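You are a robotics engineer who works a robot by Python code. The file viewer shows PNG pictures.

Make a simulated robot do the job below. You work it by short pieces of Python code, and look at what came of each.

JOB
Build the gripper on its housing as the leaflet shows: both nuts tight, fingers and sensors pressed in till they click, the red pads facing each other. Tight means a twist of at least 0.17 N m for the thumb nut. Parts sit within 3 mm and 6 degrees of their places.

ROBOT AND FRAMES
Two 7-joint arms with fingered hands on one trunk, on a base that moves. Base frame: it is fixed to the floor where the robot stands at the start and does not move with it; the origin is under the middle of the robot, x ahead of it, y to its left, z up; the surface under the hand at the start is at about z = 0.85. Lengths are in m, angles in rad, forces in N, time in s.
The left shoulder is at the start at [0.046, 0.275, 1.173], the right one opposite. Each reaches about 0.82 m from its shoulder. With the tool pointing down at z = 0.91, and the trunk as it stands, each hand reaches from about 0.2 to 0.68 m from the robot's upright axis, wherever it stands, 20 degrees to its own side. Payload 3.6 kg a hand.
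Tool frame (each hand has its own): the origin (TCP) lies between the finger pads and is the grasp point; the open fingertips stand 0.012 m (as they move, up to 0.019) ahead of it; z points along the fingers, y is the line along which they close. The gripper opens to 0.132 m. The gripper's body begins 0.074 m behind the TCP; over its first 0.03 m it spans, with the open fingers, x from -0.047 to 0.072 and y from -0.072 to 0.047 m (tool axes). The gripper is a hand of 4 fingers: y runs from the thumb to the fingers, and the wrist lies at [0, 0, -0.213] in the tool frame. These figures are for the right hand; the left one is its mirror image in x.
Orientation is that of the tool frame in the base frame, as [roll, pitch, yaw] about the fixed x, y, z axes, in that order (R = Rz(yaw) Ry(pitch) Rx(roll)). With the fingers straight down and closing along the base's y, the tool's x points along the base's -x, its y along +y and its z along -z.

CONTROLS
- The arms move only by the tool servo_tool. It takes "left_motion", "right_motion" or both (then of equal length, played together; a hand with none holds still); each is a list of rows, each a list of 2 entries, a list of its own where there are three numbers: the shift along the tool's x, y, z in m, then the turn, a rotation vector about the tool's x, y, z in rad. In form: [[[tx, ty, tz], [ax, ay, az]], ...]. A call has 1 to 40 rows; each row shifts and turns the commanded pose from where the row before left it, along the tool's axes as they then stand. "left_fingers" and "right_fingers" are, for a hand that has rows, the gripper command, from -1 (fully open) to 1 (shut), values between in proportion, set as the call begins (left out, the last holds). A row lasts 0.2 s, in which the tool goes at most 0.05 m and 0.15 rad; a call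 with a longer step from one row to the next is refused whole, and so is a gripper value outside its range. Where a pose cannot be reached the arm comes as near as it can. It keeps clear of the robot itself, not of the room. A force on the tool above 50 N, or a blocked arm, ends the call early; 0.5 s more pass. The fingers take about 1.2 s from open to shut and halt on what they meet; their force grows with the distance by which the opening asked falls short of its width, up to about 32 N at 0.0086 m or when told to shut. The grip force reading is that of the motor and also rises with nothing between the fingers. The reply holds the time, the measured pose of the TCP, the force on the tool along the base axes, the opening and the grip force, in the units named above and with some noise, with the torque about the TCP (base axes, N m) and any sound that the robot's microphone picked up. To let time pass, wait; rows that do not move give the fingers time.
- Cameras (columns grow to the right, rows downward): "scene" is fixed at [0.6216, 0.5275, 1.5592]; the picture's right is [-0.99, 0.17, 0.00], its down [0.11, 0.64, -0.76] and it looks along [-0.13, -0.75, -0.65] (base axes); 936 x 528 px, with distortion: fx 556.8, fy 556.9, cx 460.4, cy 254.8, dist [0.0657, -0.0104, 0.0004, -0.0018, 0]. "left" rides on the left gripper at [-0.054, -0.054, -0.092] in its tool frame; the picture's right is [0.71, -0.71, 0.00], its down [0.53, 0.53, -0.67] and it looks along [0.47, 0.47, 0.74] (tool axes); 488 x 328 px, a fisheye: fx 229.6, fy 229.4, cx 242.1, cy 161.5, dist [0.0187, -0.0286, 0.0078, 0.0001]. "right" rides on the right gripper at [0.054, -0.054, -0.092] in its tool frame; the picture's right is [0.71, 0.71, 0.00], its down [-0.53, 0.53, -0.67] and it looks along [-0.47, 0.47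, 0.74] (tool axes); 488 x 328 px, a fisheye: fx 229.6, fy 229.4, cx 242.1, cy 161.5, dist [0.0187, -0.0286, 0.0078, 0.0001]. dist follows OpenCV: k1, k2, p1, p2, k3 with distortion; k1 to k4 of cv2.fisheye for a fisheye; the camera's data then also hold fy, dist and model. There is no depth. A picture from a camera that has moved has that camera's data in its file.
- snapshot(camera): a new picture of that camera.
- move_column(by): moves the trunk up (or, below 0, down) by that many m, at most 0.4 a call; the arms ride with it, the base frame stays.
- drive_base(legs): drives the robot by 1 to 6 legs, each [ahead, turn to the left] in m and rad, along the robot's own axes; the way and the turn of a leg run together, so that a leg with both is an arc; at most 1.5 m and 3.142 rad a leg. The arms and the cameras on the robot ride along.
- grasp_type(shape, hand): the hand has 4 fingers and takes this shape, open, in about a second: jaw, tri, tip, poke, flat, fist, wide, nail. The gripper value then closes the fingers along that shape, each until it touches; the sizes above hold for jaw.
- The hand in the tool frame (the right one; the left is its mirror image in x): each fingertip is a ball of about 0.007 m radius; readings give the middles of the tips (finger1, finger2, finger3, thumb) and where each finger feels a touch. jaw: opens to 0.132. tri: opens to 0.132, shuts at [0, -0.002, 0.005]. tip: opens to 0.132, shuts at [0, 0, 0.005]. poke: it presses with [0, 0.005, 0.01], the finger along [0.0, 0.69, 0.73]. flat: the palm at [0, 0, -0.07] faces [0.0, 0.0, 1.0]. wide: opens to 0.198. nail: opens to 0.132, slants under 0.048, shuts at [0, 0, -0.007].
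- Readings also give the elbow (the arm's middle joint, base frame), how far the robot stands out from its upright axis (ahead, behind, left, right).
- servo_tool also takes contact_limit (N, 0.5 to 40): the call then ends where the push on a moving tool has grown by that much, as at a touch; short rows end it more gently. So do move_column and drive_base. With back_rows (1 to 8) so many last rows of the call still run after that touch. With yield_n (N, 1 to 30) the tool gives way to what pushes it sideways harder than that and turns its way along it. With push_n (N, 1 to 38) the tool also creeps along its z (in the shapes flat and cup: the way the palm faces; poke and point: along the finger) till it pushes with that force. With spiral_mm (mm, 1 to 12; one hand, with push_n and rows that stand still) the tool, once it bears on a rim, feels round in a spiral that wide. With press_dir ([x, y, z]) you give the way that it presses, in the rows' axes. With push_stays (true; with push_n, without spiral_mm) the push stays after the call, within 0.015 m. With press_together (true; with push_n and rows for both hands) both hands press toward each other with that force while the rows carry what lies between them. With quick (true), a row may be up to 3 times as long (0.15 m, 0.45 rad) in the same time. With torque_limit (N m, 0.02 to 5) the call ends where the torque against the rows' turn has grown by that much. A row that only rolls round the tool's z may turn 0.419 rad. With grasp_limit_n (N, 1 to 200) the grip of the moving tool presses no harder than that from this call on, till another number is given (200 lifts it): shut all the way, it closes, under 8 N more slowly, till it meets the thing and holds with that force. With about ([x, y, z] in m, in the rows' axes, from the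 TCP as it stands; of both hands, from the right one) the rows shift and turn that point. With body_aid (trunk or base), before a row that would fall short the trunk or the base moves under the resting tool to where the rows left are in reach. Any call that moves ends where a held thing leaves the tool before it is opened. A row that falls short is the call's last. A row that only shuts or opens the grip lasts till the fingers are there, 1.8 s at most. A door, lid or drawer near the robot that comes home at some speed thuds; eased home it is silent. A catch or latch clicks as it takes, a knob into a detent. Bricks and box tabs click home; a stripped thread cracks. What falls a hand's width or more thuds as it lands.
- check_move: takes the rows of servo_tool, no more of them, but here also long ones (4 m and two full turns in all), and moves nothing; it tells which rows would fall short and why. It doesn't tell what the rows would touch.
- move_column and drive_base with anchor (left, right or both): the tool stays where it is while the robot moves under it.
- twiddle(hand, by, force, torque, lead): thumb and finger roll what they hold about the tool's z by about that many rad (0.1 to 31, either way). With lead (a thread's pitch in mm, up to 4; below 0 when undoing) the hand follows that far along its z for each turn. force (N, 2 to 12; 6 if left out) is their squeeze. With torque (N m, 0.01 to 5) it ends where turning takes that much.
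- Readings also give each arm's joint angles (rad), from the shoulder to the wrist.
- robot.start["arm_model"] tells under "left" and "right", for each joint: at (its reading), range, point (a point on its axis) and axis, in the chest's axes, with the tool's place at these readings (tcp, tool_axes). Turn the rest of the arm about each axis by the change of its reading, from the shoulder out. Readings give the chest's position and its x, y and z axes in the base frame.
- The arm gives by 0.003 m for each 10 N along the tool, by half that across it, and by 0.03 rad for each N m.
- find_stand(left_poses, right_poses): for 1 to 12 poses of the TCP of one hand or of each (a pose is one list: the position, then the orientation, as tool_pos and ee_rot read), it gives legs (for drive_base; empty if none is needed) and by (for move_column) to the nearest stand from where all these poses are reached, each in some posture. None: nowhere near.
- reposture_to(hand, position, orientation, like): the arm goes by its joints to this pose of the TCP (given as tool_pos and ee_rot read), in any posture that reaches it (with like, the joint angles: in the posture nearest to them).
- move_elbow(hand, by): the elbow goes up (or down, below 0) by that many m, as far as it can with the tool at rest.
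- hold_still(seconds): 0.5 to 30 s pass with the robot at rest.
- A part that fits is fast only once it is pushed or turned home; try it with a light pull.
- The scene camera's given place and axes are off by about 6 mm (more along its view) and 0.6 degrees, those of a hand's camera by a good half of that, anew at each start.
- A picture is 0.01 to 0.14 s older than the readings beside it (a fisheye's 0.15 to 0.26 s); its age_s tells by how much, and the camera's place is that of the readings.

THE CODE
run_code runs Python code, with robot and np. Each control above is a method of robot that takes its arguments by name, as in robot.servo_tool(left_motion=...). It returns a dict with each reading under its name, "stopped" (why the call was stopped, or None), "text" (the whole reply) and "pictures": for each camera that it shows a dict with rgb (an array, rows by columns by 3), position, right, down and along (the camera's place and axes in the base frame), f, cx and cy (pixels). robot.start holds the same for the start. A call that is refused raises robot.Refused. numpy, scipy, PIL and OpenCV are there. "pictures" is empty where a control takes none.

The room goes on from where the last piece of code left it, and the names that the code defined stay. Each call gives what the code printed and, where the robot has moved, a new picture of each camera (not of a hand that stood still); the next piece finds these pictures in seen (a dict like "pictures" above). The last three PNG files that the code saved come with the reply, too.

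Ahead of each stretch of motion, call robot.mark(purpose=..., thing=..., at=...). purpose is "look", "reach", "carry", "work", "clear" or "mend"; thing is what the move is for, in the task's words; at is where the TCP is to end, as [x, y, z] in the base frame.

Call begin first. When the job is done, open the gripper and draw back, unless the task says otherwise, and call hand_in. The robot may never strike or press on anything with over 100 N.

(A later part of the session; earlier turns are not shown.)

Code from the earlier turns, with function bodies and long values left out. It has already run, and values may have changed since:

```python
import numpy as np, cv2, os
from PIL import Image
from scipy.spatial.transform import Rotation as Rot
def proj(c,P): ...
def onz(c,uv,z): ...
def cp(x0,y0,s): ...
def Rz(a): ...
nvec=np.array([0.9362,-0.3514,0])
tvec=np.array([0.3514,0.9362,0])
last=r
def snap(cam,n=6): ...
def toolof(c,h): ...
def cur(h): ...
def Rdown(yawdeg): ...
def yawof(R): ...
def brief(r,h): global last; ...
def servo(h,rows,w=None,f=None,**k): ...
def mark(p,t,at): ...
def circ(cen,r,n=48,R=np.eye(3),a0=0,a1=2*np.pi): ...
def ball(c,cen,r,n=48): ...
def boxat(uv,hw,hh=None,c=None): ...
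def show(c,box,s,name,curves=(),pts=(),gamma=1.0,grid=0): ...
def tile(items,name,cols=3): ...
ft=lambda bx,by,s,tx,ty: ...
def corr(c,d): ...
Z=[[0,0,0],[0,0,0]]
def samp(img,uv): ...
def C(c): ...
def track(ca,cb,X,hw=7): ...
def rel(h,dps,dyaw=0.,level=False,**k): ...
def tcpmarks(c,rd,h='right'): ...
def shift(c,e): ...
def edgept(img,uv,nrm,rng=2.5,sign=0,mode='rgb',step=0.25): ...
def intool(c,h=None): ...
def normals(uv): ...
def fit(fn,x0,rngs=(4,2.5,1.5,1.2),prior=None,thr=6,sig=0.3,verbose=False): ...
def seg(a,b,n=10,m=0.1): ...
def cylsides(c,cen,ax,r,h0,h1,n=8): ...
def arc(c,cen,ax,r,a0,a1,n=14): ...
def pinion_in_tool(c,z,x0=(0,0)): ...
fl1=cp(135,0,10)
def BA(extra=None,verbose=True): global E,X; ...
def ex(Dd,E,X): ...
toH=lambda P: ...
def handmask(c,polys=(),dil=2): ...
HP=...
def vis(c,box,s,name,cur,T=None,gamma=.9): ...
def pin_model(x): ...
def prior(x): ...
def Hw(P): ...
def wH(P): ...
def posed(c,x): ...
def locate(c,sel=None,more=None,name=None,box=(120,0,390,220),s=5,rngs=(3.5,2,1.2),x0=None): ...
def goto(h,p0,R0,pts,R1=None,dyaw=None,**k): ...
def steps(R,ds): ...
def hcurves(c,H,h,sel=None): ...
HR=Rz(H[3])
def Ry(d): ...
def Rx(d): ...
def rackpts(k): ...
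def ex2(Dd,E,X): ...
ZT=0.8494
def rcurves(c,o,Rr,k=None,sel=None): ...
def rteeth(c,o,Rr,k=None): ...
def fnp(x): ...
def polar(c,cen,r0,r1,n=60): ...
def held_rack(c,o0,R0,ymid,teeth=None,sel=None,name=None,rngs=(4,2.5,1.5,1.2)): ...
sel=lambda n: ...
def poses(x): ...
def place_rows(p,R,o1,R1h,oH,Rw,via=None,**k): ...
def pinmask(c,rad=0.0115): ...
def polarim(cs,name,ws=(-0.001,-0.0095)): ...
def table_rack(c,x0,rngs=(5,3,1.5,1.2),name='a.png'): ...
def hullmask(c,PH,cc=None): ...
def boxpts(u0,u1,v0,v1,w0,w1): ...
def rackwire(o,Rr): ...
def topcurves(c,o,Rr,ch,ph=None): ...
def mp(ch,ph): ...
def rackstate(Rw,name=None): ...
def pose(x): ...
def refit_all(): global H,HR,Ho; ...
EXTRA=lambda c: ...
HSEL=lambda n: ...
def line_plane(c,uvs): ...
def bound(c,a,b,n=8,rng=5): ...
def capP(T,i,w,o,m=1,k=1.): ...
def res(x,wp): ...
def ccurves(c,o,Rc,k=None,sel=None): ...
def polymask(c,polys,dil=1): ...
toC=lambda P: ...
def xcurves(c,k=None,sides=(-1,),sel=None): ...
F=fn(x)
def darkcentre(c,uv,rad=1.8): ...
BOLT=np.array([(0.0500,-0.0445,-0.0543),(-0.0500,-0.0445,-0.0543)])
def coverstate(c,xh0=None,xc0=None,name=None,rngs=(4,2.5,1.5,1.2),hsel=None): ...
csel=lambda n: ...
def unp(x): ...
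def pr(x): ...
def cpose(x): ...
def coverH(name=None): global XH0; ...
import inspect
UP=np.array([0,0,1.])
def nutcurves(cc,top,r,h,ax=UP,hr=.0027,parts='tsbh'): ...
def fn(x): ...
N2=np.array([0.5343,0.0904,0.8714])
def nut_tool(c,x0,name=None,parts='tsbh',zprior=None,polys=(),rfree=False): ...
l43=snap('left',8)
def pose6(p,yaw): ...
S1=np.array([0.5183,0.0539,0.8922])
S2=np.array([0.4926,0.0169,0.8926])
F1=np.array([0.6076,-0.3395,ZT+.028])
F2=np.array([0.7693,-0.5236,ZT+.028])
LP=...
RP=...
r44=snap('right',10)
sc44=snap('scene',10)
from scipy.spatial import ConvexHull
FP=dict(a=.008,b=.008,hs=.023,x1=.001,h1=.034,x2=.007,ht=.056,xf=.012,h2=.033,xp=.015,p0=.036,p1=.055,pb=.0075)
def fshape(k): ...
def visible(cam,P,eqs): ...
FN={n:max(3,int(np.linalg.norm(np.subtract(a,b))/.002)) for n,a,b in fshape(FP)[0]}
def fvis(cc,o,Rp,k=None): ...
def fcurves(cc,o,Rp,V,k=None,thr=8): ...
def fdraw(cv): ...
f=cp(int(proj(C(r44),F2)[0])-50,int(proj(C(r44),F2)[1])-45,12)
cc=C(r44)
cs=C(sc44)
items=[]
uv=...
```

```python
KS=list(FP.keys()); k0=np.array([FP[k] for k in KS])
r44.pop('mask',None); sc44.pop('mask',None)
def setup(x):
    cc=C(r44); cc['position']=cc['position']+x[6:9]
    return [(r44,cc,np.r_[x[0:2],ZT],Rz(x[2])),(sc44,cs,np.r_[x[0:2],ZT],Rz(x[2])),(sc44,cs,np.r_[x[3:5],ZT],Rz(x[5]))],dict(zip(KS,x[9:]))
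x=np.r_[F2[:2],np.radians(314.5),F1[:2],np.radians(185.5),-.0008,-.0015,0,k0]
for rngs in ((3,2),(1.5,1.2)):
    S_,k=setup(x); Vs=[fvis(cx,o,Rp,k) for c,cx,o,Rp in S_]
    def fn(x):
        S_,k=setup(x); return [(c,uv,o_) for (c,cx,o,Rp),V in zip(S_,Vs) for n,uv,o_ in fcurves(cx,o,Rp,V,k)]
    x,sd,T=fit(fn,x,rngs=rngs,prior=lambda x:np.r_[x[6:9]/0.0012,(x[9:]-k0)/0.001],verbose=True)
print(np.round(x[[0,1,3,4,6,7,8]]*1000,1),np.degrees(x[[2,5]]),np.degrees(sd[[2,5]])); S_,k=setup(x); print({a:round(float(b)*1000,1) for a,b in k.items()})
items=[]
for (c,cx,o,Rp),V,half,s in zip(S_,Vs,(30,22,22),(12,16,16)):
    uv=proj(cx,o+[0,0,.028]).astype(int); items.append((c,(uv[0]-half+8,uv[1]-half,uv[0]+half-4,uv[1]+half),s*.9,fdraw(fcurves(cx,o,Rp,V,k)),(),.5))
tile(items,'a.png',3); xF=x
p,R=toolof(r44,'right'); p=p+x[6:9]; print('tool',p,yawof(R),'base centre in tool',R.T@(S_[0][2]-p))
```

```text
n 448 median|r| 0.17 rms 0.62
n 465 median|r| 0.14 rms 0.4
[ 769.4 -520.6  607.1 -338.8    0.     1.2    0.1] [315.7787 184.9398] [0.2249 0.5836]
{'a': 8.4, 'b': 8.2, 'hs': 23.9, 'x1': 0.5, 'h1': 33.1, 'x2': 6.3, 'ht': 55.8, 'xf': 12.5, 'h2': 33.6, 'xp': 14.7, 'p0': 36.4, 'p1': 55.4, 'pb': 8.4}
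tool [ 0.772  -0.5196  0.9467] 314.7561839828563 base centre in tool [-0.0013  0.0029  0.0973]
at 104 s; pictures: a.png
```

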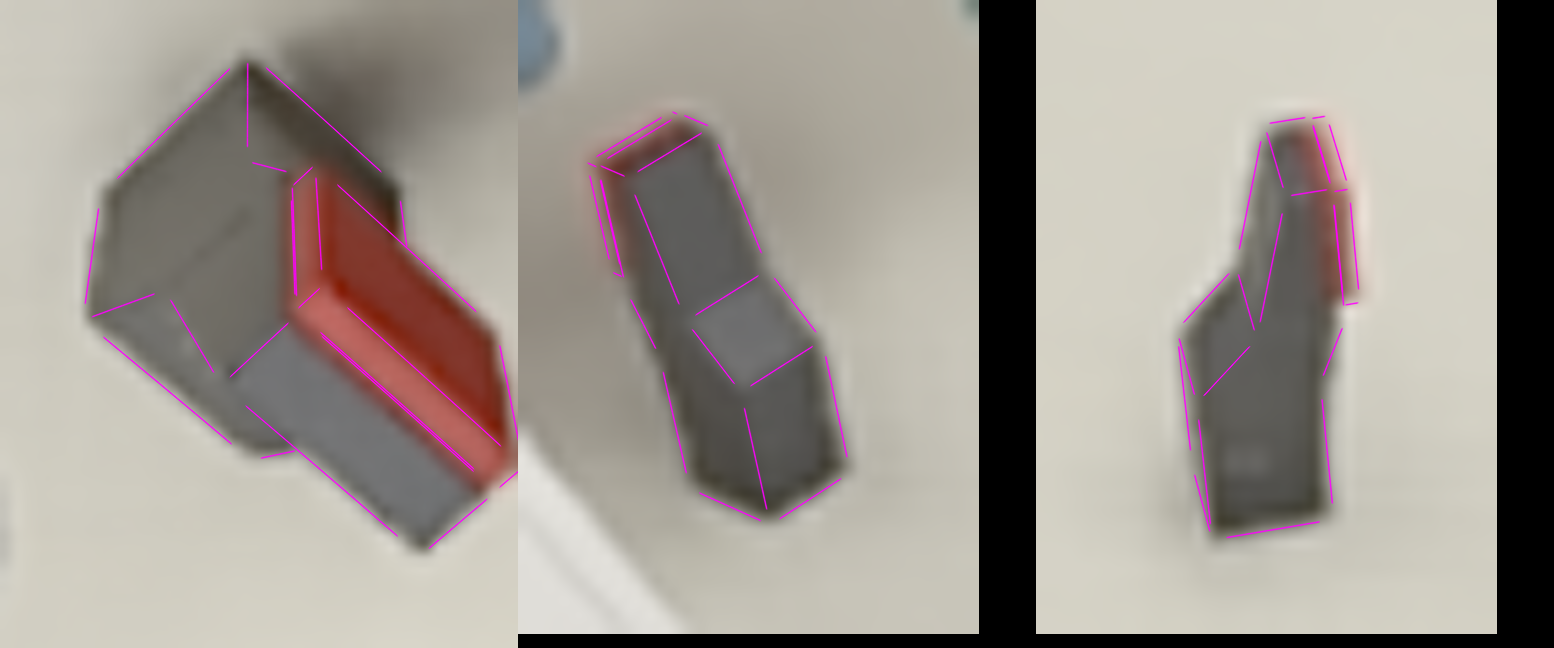

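```python
FP=dict(k); FP.update(a=.0082,b=.0081,pb=.008,xf=.0123)
def go(h,rows,**kw):
    t=robot.check_move(**{h+'_motion':rows})['text']
    if 'every row is in reach' not in t: print('NOT MOVED:',t); return None
    return servo(h,rows,**kw)
def finger_tool(c,o0,R0,name=None,polys=(),zprior=None,tiltsd=0.02,k=None,rngs=(3.5,2,1.2),dil=1,box=None):
    """finger part's pose in the tool frame"""
    ct=intool(c); handmask(c,polys,dil=dil); V=fvis(ct,o0,R0,k)
    def pz(x):
        Rp=Rot.from_rotvec(x[3:6]).as_matrix()@R0; piv=np.array([0,0,.0225]); return o0+R0@piv+x[:3]-Rp@piv,Rp
    fn=lambda x:[(c,uv,o) for n,uv,o in fcurves(ct,*pz(x),V,k)]
    pr=lambda x:np.r_[x[3:5]/tiltsd,x[5]/.05,x[:3]/.004,((pz(x)[0][2]-zprior[0])/zprior[1] if zprior else 0)]
    x,sd,T=fit(fn,np.zeros(6),rngs=rngs,prior=pr,verbose=True); o,Rp=pz(x)
    print('base centre',np.round(o*1000,2),'pinch-level axis point',np.round((o+Rp@[0,0,.0225])*1000,2),'up',np.round(Rp[:,2],3),'pad dir deg',round(np.degrees(np.arctan2(Rp[1,0],Rp[0,0])),2),'sd',np.round(sd*1000,1))
    if name:
        uv=proj(ct,o+Rp@[0,0,.035]).astype(int); vis(c,box or (uv[0]-55,max(uv[1]-55,0),uv[0]+55,uv[1]+55),10,name,fdraw(fcurves(ct,o,Rp,V,k)),T,gamma=.55)
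    return o,Rp
p,R=toolof(r44,'right'); p=p+xF[6:9]
tg=np.r_[xF[:2],ZT+.0275+.010]-R@[0,.0004,0]
mark('reach','finger',np.r_[xF[:2],ZT+.0275])
rows=goto('right',p,R,[tg],Rdown(np.degrees(xF[2])),vmax=.02)
r=go('right',rows+[Z,Z],w=0.030)
r45=snap('right',10)
p,R=toolof(r45,'right'); RF0=np.diag([1.,-1,-1])
o,Rp=finger_tool(r45,np.array([0,0,p[2]-ZT]),R.T@Rz(np.radians(yawof(R))),'a.png',zprior=(p[2]-ZT,.0007),tiltsd=.002)
```

```text
t 105.5 stopped: None | tool_pos=[0.7696, -0.5217, 0.8859] wrist_force=[1.1, 1.0, 0.7] moment=[-0.01, -0.01, 0.02] width=0.0289 gripper_force=0.0 joint angles=[1.15, 1.121, -1.155, 1.007, -1.566, 1.436, -0.374]
   > left_touch: [-, [-0.0013, 0.0114, 0.0054], -, [0.0012, -0.011, 0.0049]]
   > right joints allow a turn about the tool's z of: [3.316, -2.618]
   pose [ 0.7697 -0.5213  0.887 ] yaw 315.71 z [ 0.0024 -0.0001 -1.    ] tips [[0.0905, 0.0002, -0.0044], [0.0008, 0.0203, 0.0045], [-0.0929, -0.0002, -0.0061], [0.0001, -0.0222, 0.0063]]
n 140 median|r| 0.24 rms 0.47
base centre [ 1.89 -0.53 35.66] pinch-level axis point [ 1.91 -0.57 13.16] up [ 0.001 -0.002 -1.   ] pad dir deg -0.82 sd [0.1 0.1 0.2 1.4 1.  3. ]
at 106 s; pictures: scene, right, a.png
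```

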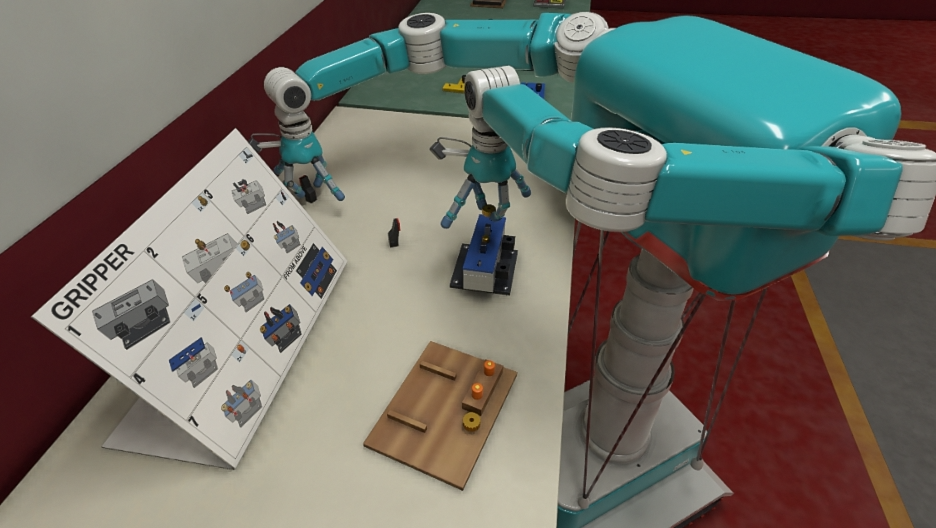

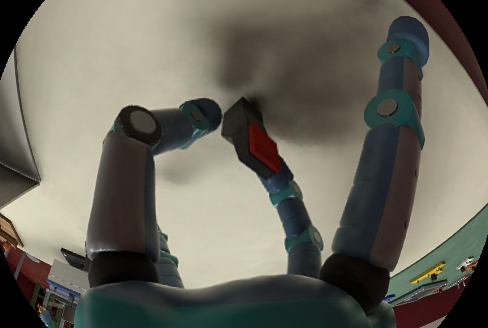

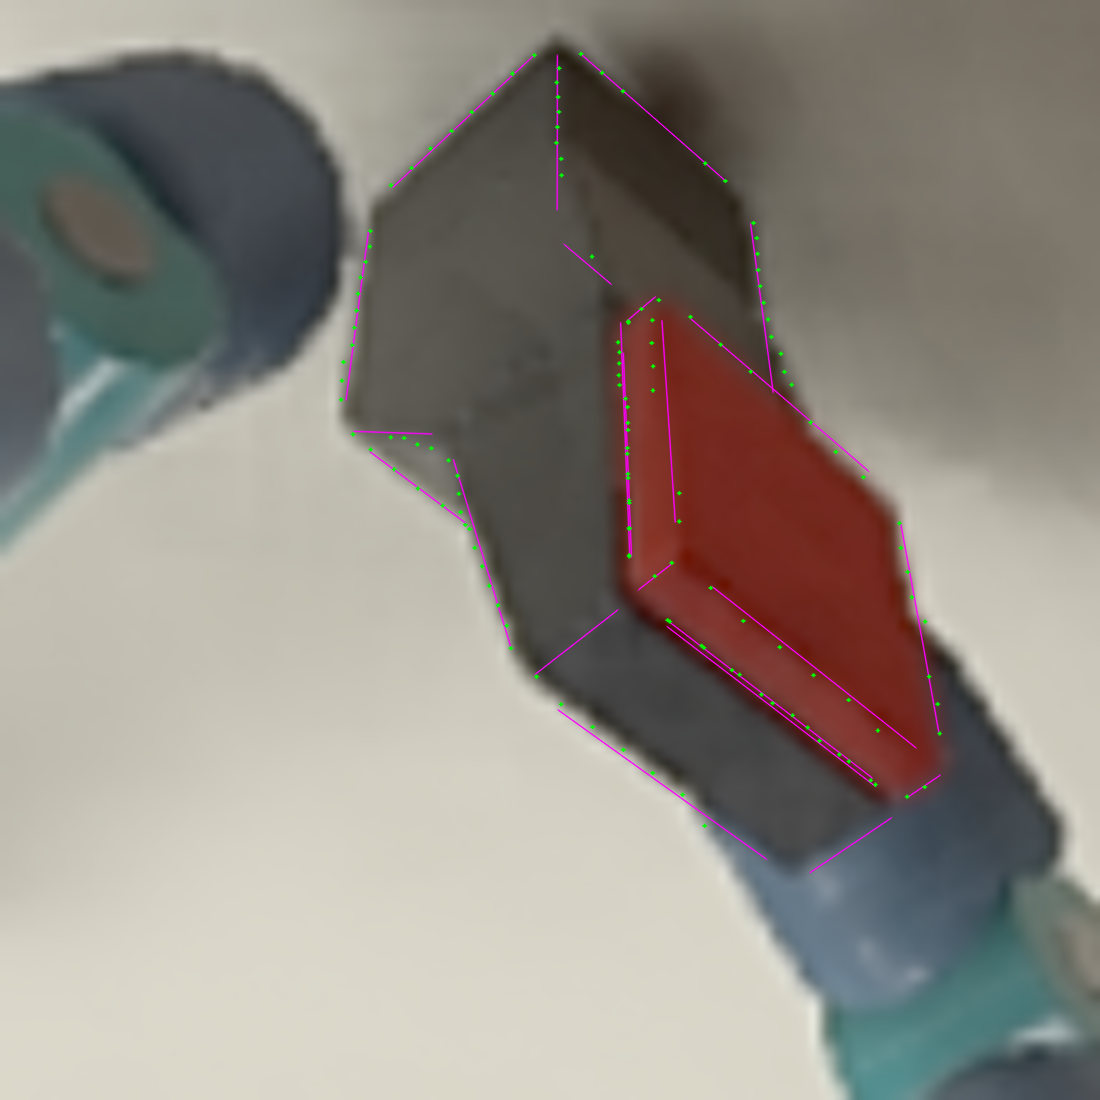

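```python
FP['hf']=.016
def fshape(k):
    prof=[(-k['a'],0),(-k['a'],k['hs']),(k['x1'],k['h1']),(k['x2'],k['ht']),(k['xf'],k['ht']),(k['xf'],k['h2']),(k['a'],k['hf']),(k['a'],0)]
    pad=[(k['xf'],k['p0']),(k['xf'],k['p1']),(k['xp'],k['p1']),(k['xp'],k['p0'])]
    E=[]
    for nm,pf,b in (('body',prof,k['b']),('pad',pad,k['pb'])):
        for i,(q0,q1) in enumerate(zip(pf,pf[1:]+pf[:1])):
            if not (nm=='pad' and i==0):
                for s in (1,-1): E.append((f'{nm}{i}s{s}',(q0[0],s*b,q0[1]),(q1[0],s*b,q1[1])))
            if not (nm=='pad' and i==1): E.append((f'{nm}{i}x',(q0[0],-b,q0[1]),(q0[0],b,q0[1])))
    ext=lambda pf,b:np.array([(x,s*b,z) for x,z in pf for s in (1,-1)])
    pieces=[ext([prof[i] for i in idx],k['b']) for idx in ((0,1,6,7),(1,2,5,6),(2,3,4,5))]+[ext(pad,k['pb'])]
    return E,pieces
KS=list(FP.keys()); k0=np.array([FP[k] for k in KS])
def setup(x):
    cc=C(r44); cc['position']=cc['position']+x[6:9]; c2=C(r45); c2['position']=c2['position']+x[9:12]
    o2=np.r_[x[0:2],ZT]
    return [(r44,cc,o2,Rz(x[2])),(r45,c2,o2,Rz(x[2])),(sc44,cs,o2,Rz(x[2])),(sc44,cs,np.r_[x[3:5],ZT],Rz(x[5]))],dict(zip(KS,x[12:]))
x=np.r_[xF[:9],0,0,0,k0]; p,R=toolof(r45,'right'); x[9:12]=np.r_[xF[:2],ZT]-(p+R@o)
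for rngs in ((3,2),(1.5,1.2)):
    S_,k=setup(x); Vs=[fvis(cx,o_,Rp_,k) for c,cx,o_,Rp_ in S_]
    def fn(x):
        S_,k=setup(x); return [(c,uv,o_) for (c,cx,o,Rp),V in zip(S_,Vs) for n,uv,o_ in fcurves(cx,o,Rp,V,k)]
    x,sd,T=fit(fn,x,rngs=rngs,prior=lambda x:np.r_[x[6:12]/np.array([.0012,.0012,.0004]*2),(x[12:]-k0)/0.001],verbose=True)
print(np.round(x[[0,1,3,4,6,7,8,9,10,11]]*1000,1),np.degrees(x[[2,5]]),np.degrees(sd[[2,5]])); S_,k=setup(x); print({a:round(float(b)*1000,1) for a,b in k.items()})
items=[]
for (c,cx,o_,Rp_),V,half,s in zip(S_,Vs,(30,50,22,22),(12,7,16,16)):
    uv=proj(cx,o_+[0,0,.032]).astype(int); items.append((c,(uv[0]-half,uv[1]-half,uv[0]+half,uv[1]+half),s,fdraw(fcurves(cx,o_,Rp_,V,k)),(),.5))
tile(items,'a.png',2); xF=x
p,R=toolof(r45,'right'); p=p+x[9:12]; print('tool',p,yawof(R),'base centre in tool',R.T@(S_[0][2]-p))
```

```text
n 572 median|r| 0.18 rms 0.7
n 564 median|r| 0.14 rms 0.39
[ 769.4 -520.5  607.2 -338.6   -0.2    1.3   -0.    -1.2    1.8   -0.7] [316.1827 184.3079] [0.1504 0.5552]
{'a': 8.3, 'b': 8.3, 'hs': 24.1, 'x1': 0.2, 'h1': 33.4, 'x2': 6.3, 'ht': 56.0, 'xf': 12.4, 'h2': 34.6, 'xp': 14.6, 'p0': 36.6, 'p1': 55.7, 'pb': 8.2, 'hf': 15.6}
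tool [ 0.7684 -0.5196  0.8863] 315.7072946183453 base centre in tool [0.0013 0.0001 0.0369]
at 106 s; pictures: a.png
```

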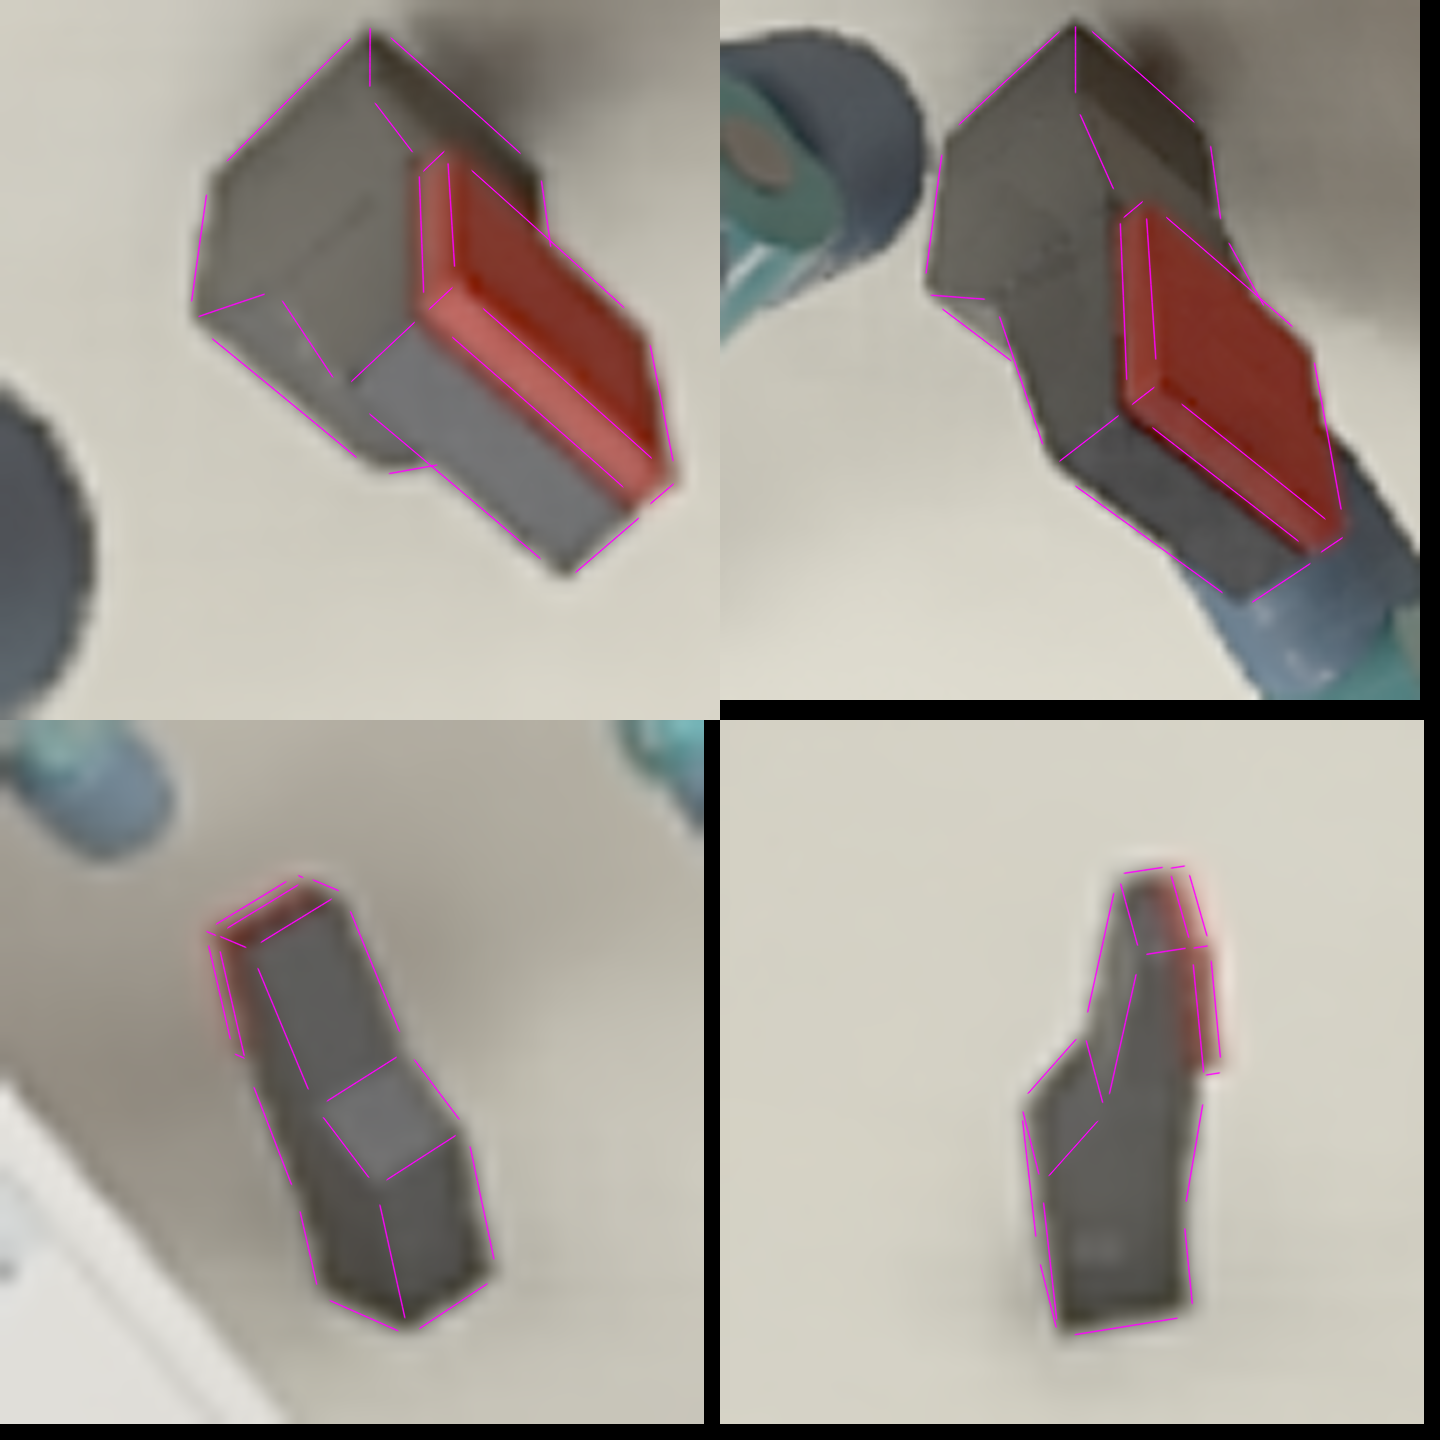

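```python
FP=dict(k)
rows=[[[.0008,.0003,.004],[0,0,-.005]],[[0,0,.0035],[0,0,0]],[[0,0,.0018],[0,0,0]]]
r=go('right',rows)
r=servo('right',[Z,Z,Z,Z],f=1,grasp_limit_n=7)
r46=snap('right',10); p,R=toolof(r46,'right')
o,Rp=finger_tool(r46,np.array([0,0,.0276]),RF0,'a.png')
```

```text
t 106.6 stopped: None | tool_pos=[0.7699, -0.5233, 0.8776] wrist_force=[0.8, 0.4, -0.3] moment=[-0.01, -0.01, 0.01] width=0.0289 gripper_force=0.1 joint angles=[1.14, 1.105, -1.157, 0.981, -1.569, 1.419, -0.398]
   > left_touch: [-, [-0.0007, 0.0119, 0.0056], -, [0.0013, -0.0111, 0.0046]]
   > right joints allow a turn about the tool's z of: [3.316, -2.618]
   pose [ 0.7699 -0.5217  0.8767] yaw 316.27 z [ 0.0006  0.0019 -1.    ] tips [[0.0913, 0.0003, -0.0056], [0.0008, 0.0203, 0.0045], [-0.0929, -0.0002, -0.0061], [0.0001, -0.0222, 0.0063]]
t 108.6 stopped: None | tool_pos=[0.7697, -0.523, 0.8779] wrist_force=[0.2, -0.1, -0.8] moment=[-0.02, -0.02, 0.0] width=0.0119 gripper_force=7.3 joint angles=[1.14, 1.107, -1.157, 0.983, -1.569, 1.421, -0.396]
   > left_touch: [-, [-0.0013, 0.011, 0.0044], -, [0.0009, -0.0121, 0.005]]
   > right_touch: [-, [-0.0007, 0.0084, 0.0044], -, [0.0004, -0.0075, 0.005]]
   > right joints allow a turn about the tool's z of: [3.316, -2.618]
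   pose [ 0.7696 -0.5214  0.877 ] yaw 316.29 z [ 0.0004  0.002  -1.    ] tips [[0.0786, -0.0001, 0.0028], [-0.0001, 0.0132, 0.0049], [-0.0815, -0.0001, 0.0019], [-0.0005, -0.0124, 0.0047]]
n 106 median|r| 0.23 rms 0.42
base centre [-0.69  0.06 26.12] pinch-level axis point [-0.33  0.33  3.62] up [ 0.016  0.012 -1.   ] pad dir deg -0.72 sd [0.1 0.1 0.2 2.6 1.6 3.5]
at 109 s; pictures: scene, right, a.png
```

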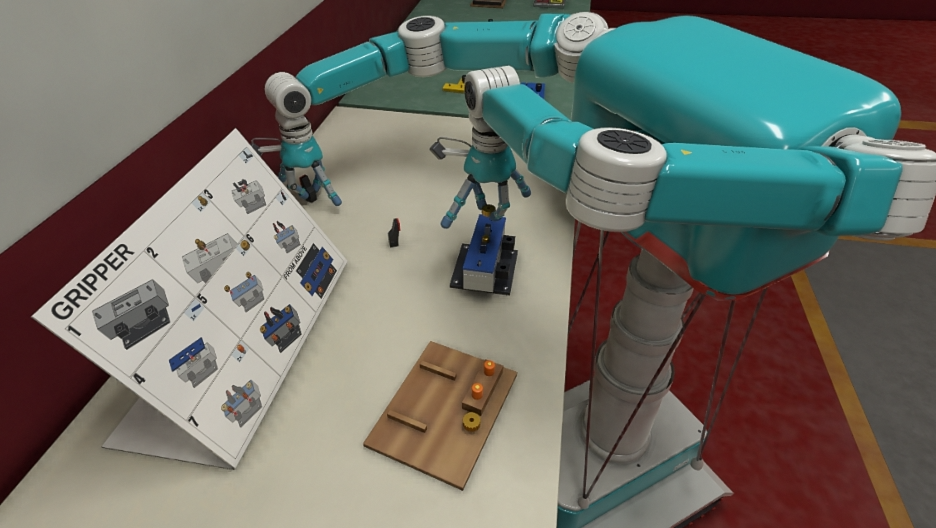

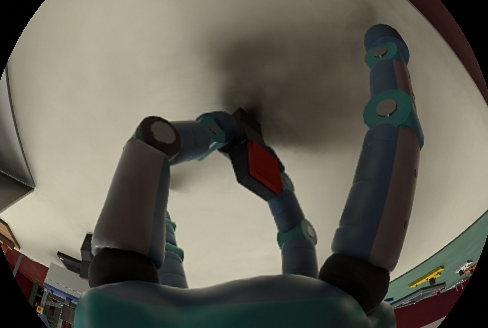

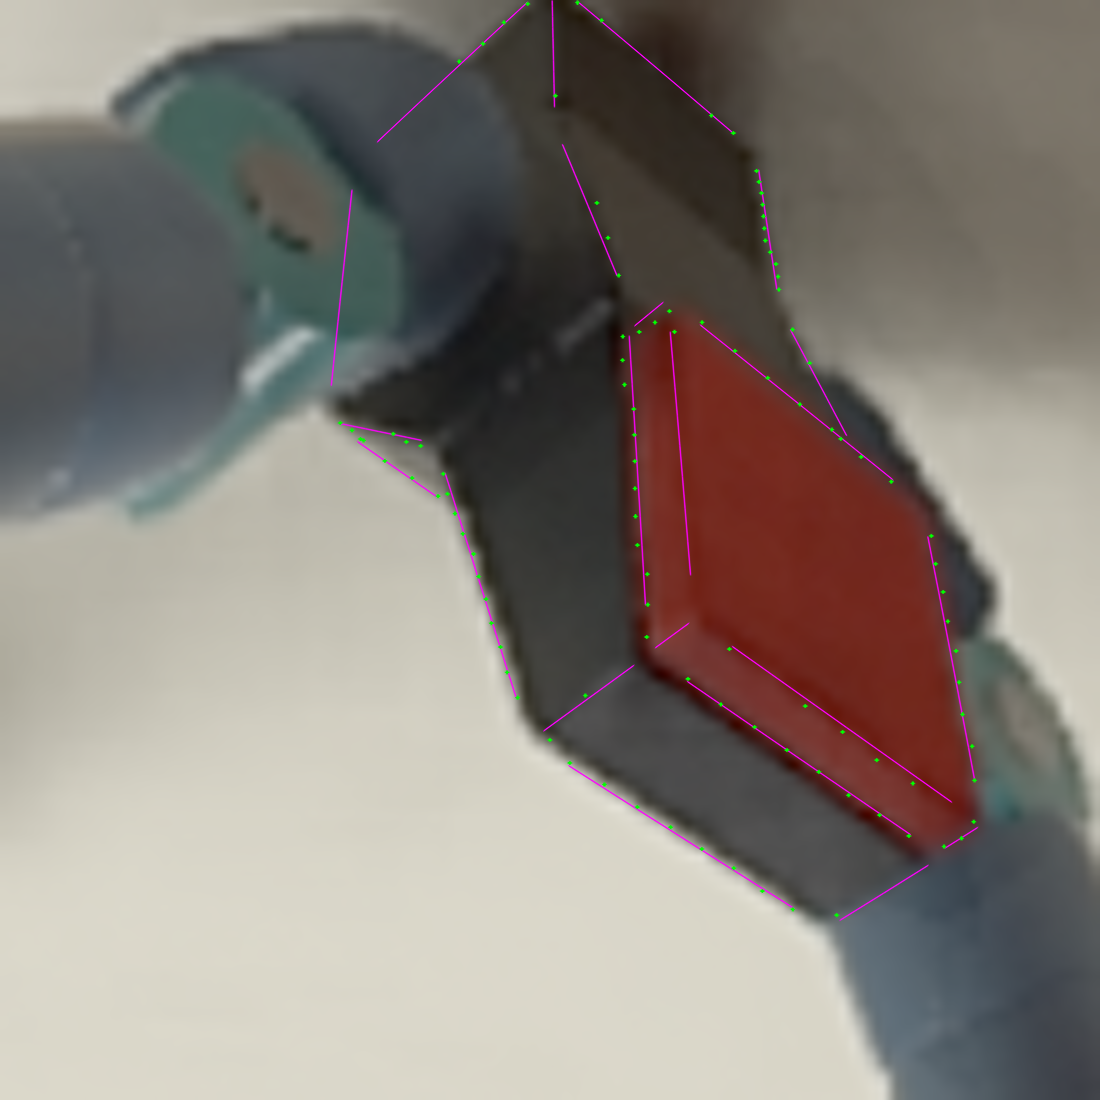

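```python
FB0=(o.copy(),Rp.copy(),p[2]-ZT,R.T@UP)
tg=np.array([0.655,-0.47,0.995])
mark('carry','finger',tg)
rows=goto('right',p,R,[p+[0,0,.05],tg],Rdown(345),rnd=.04,turn=(.15,1))
r=go('right',rows,grasp_limit_n=9)
```

```text
t 110.5 stopped: None | tool_pos=[0.656, -0.4699, 0.9964] wrist_force=[-0.2, 0.3, -0.3] moment=[0.02, 0.0, -0.01] width=0.0105 gripper_force=9.0 joint angles=[1.213, 1.424, -1.058, 1.716, -1.457, 1.597, -0.422]
   > left_touch: [-, [-0.001, 0.0108, 0.0053], -, [0.0009, -0.0118, 0.0054]]
   > right_touch: [-, [-0.0003, 0.0091, 0.0055], -, [-0.0001, -0.0081, 0.0062]]
   > right joints allow a turn about the tool's z of: [3.316, -2.443]
   pose [ 0.6564 -0.4712  0.9941] yaw 344.95 z [-0.0014 -0.0037 -1.    ] tips [[0.0752, 0.0002, 0.0036], [-0.0001, 0.0132, 0.0049], [-0.0795, 0.0, 0.0016], [-0.0005, -0.0122, 0.0057]]
at 110 s; pictures: scene, right
```

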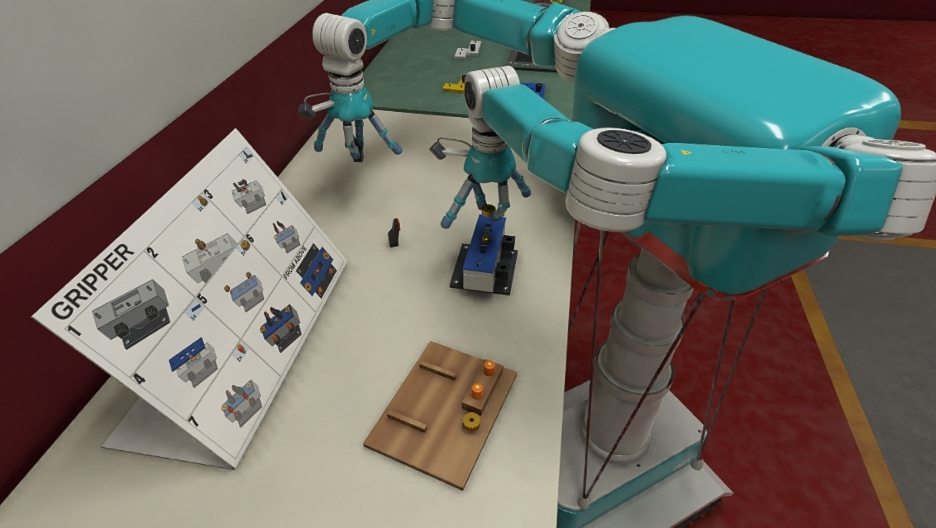

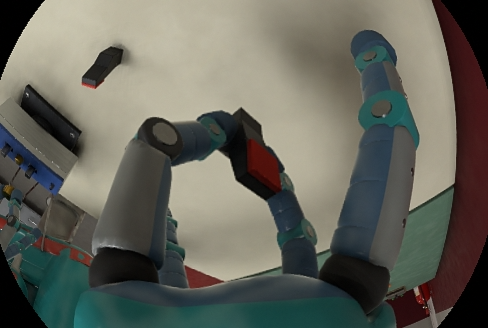

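```python
B0=np.array([0.0925,-0.2132,0])
def rotp(p,d): return B0+Rz(d)@(np.array(p)-B0)
def reach(h,p,yaw,d,via=None):
    p0,R0=cur(h); yw=yaw+np.degrees(d); y0=yawof(R0)
    pts=([rotp(via,d)] if via is not None else [])+[rotp(p,d)]
    rows=goto(h,p0,R0,pts,Rdown(yw),dyaw=yw-y0)
    t=robot.check_move(**{h+'_motion':rows})['text']; return 'ok' if 'every row is in reach' in t else t.split('\n')[0][:130]
print(nvec,tvec)
for d in (0.15,0.2,0.25,0.3):
    print(d,'far stud',reach('left',Hw([-.066,0,.018]),203.8,d),'|',reach('left',Hw([-.076,0,.05]),203.8,d),'| nut2',reach('left',N2,213,d),'| sock',reach('left',Hw([-.04,.037,0]),203.8,d),'| F1',reach('right',F1,365,d),'| post',reach('right',Hw([.026,0,.03]),428.8,d),reach('right',Hw([-.026,0,.03]),428.8,d))
```

```text
[ 0.9362 -0.3514  0.    ] [0.3514 0.9362 0.    ]
0.15 far stud ok | ok | nut2 ok | sock ok | F1 ok | post right hand would fall short: row 11, 12, 13, 14, 15, 16 (row 11: the arm would meet the other arm; short by 0.017 m and 0.07 rad;  right hand would fall short: row 11, 12, 13, 14, 15, 16 (row 11: the arm would meet the other arm; short by 0.014 m and 0.07 rad; 
0.2 far stud ok | ok | nut2 ok | sock ok | F1 ok | post right hand would fall short: row 11, 12, 13, 14, 15, 16 (row 11: the arm would meet the other arm; short by 0.022 m and 0.087 rad; right hand would fall short: row 11, 12, 13, 14, 15, 16 (row 11: the arm would meet the other arm; short by 0.02 m and 0.087 rad; 
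0.25 far stud ok | ok | nut2 ok | sock ok | F1 ok | post right hand would fall short: row 11, 12, 13, 14, 15 (row 11: the arm would meet the other arm; short by 0.007 m and 0.035 rad; the right hand would fall short: row 11, 12, 13, 14, 15, 16, 17 (row 11: the arm would meet the other arm; short by 0.009 m and 0.035 
0.3 far stud ok | ok | nut2 ok | sock ok | F1 ok | post right hand would fall short: row 11, 12, 13, 14 (row 11: the arm would meet the other arm; short by 0.007 m and 0.035 rad; the las right hand would fall short: row 11, 12, 13, 14, 15, 16, 17 (row 11: the arm would meet the other arm; short by 0.016 m and 0.07 r
at 110 s; pictures: scene
```

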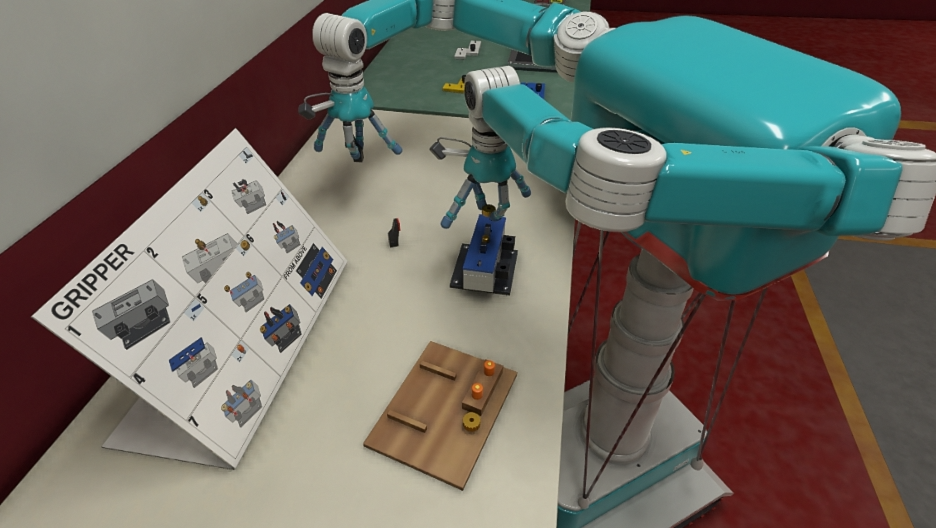

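```python
mark('carry','thumb nut',Hw([-.066,0,.026]))
r=robot.drive_base(legs=[[0,-0.25]],anchor='both'); brief(r,'left'); brief(r,'right'); print(r['robot x, y, heading'] if 'robot x, y, heading' in r else [l for l in r['text'].split('\n') if l.startswith('robot x')])
```

```text
t 113.7 stopped: None | tool_pos=[0.4421, -0.2472, 0.9794] wrist_force=[0.0, 0.2, 0.3] moment=[-0.02, -0.02, 0.0] width=0.0202 gripper_force=4.4 joint angles=[1.742, 0.251, -1.328, 1.611, -1.449, 1.501, 0.483]
   > left_touch: [-, [-0.0005, 0.0128, 0.0045], -, [0.0011, -0.0103, 0.0054]]
   > right_touch: [-, [0.0002, 0.0085, 0.005], -, [-0.0002, -0.0075, 0.0058]]
   pose [ 0.4426 -0.2493  0.979 ] yaw 203.87 z [-0.0022  0.0017 -1.    ] tips [[-0.0873, -0.0001, -0.0018], [0.0006, 0.0161, 0.0053], [0.0817, -0.0001, 0.0009], [0.0008, -0.0161, 0.0042]]
t 113.7 stopped: None | tool_pos=[0.6606, -0.4701, 0.9961] wrist_force=[0.0, 0.1, -0.1] moment=[-0.01, 0.01, -0.02] width=0.0105 gripper_force=9.2 joint angles=[1.391, 0.986, -1.112, 1.358, -1.56, 1.674, -0.586]
   > left_touch: [-, [-0.0005, 0.0128, 0.0045], -, [0.0011, -0.0103, 0.0054]]
   > right_touch: [-, [0.0002, 0.0085, 0.005], -, [-0.0002, -0.0075, 0.0058]]
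   pose [ 0.6612 -0.4702  0.9962] yaw 344.72 z [-0.0001 -0.0008 -1.    ] tips [[0.0752, 0.0002, 0.0036], [-0.0001, 0.0132, 0.0049], [-0.0808, -0.0001, 0.0024], [-0.0005, -0.0122, 0.0057]]
[0.0946, -0.1992, 0.061]
at 114 s; pictures: scene, right, left
```

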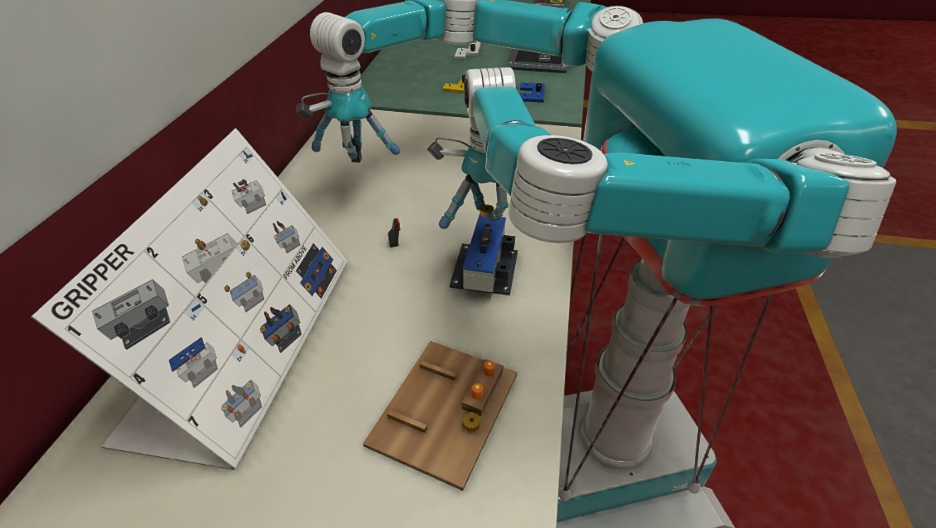

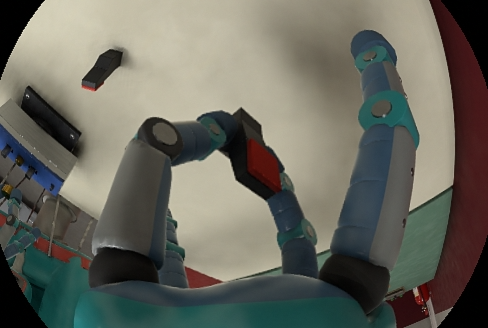

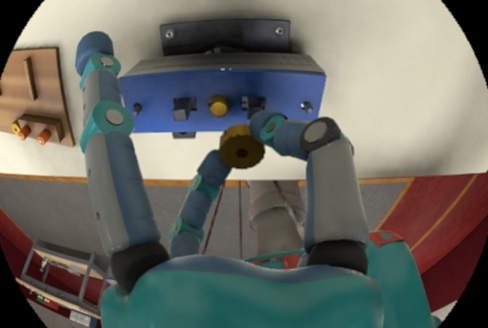

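```python
B0=np.array([0.0946,-0.1992,0])
COV=np.zeros(3)   # cover's offset in H: u, v, turn
def covcurves(cc,cov,sel=lambda n:n in('long1','long-1','end1','end-1')):
    return ccurves(cc,Hw([cov[0],cov[1],.004]),HR@Rz(cov[2]),None,sel)
def lmask(c,extra=()):
    """the left hand's own fingers in tip shape, and what they hold"""
    polymask(c,[[(74,30),(116,28),(121,70),(134,112),(140,160),(160,250),(100,262),(76,140)],[(246,116),(262,106),(300,114),(340,115),(360,150),(372,250),(305,255),(303,160),(262,150)],[(222,148),(234,168),(200,256),(165,256),(196,165)]]+list(extra),dil=2)
NUTPOLY=[(218,148),(222,132),(242,122),(262,132),(266,150),(256,168),(228,168)]
def loc2(c,name=None,x0=None,covfree=False,extra=(),mask=lmask,box=(60,0,380,215),bolts=True):
    mask(c,extra); x0=np.r_[np.zeros(6) if x0 is None else x0,COV]
    def fn(x):
        cc=posed(c,x[:6])[0]; return [(c,uv,o) for n,uv,o in covcurves(cc,x[6:])]+[(c,uv,dict(o,thr=4)) for n,uv,o in xcurves(cc)]
    pc=np.array([.0005,.0005,.006]) if covfree else np.array([1e-5,1e-5,1e-4])
    pr0=lambda x:np.r_[x[:3]/0.002,x[3:6]/0.0012,(x[6:]-COV)/pc]
    x,sd,T=fit(fn,x0,rngs=(5,2.5),prior=pr0)
    uvb=proj(posed(c,x[:6])[0],Hw(BOLT)); ok=[i for i,u in enumerate(uvb) if bolts and 4<u[0]<483 and 4<u[1]<323 and not c['mask'][int(u[1]),int(u[0])]]
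    bo=np.array([darkcentre(c,uvb[i]) for i in ok]).reshape(-1,2)
    pr=lambda x:np.r_[pr0(x),((proj(posed(c,x[:6])[0],Hw(BOLT))[ok]-bo)/0.25).ravel()]
    x,sd,T=fit(fn,x,rngs=(1.5,1.2),prior=pr,verbose=True); cc,p,R=posed(c,x[:6]); c['cal'],c['p'],c['R'],c['x']=cc,p,R,x
    print('corr',np.round(x*1000,2),'sd',np.round(sd[:3]*1000,2),'bolts',len(ok),np.round(proj(cc,Hw(BOLT))[ok]-bo,2).tolist(),'\n tcp in H',np.round(wH(p)*1000,2),'z in H',np.round(HR.T@R[:,2],4))
    if name: vis(c,box,5,name,[uv for _,uv,_ in fn(x)]+[(proj(cc,Hw(circ((s*.066,0,HP['sh']),.0025,16))),(255,255,0)) for s in (1,-1)],T,gamma=.7)
    return p,R
p,R=loc2(l43,'a.png',covfree=True,extra=[NUTPOLY]); cc=l43['cal']
items=[]
for s in (1,-1):
    uv=proj(cc,Hw([s*.066,0,.008])).astype(int); items.append((l43,(uv[0]-14,uv[1]-14,uv[0]+14,uv[1]+14),25,[proj(cc,Hw(circ((s*.066,0,w_),r_,24))) for w_,r_ in ((HP['sh'],.0025),(.004,.0028))]))
tile(items,'b.png',2)
l44=snap('left',8); loc2(l44,None,extra=[NUTPOLY],covfree=True);
```

```text
n 156 median|r| 0.28 rms 0.44
corr [-1.74  1.96 -0.09  0.45  0.41 -0.51  0.56  0.48 -0.36] sd [0.13 0.14 0.19] bolts 2 [[0.26, -0.01], [-0.65, -0.18]] 
 tcp in H [-17.24   1.56  64.79] z in H [ 0.0009  0.0048 -1.    ]
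n 134 median|r| 0.25 rms 0.51
corr [-1.19  0.5   0.28 -0.12  0.54 -0.38  0.58  0.61 -9.35] sd [0.14 0.14 0.2 ] bolts 2 [[0.07, 0.22], [-0.55, 0.06]] 
 tcp in H [-16.16  -1.7   65.14] z in H [ 0.0005  0.0032 -1.    ]
at 114 s; pictures: a.png, b.png
```

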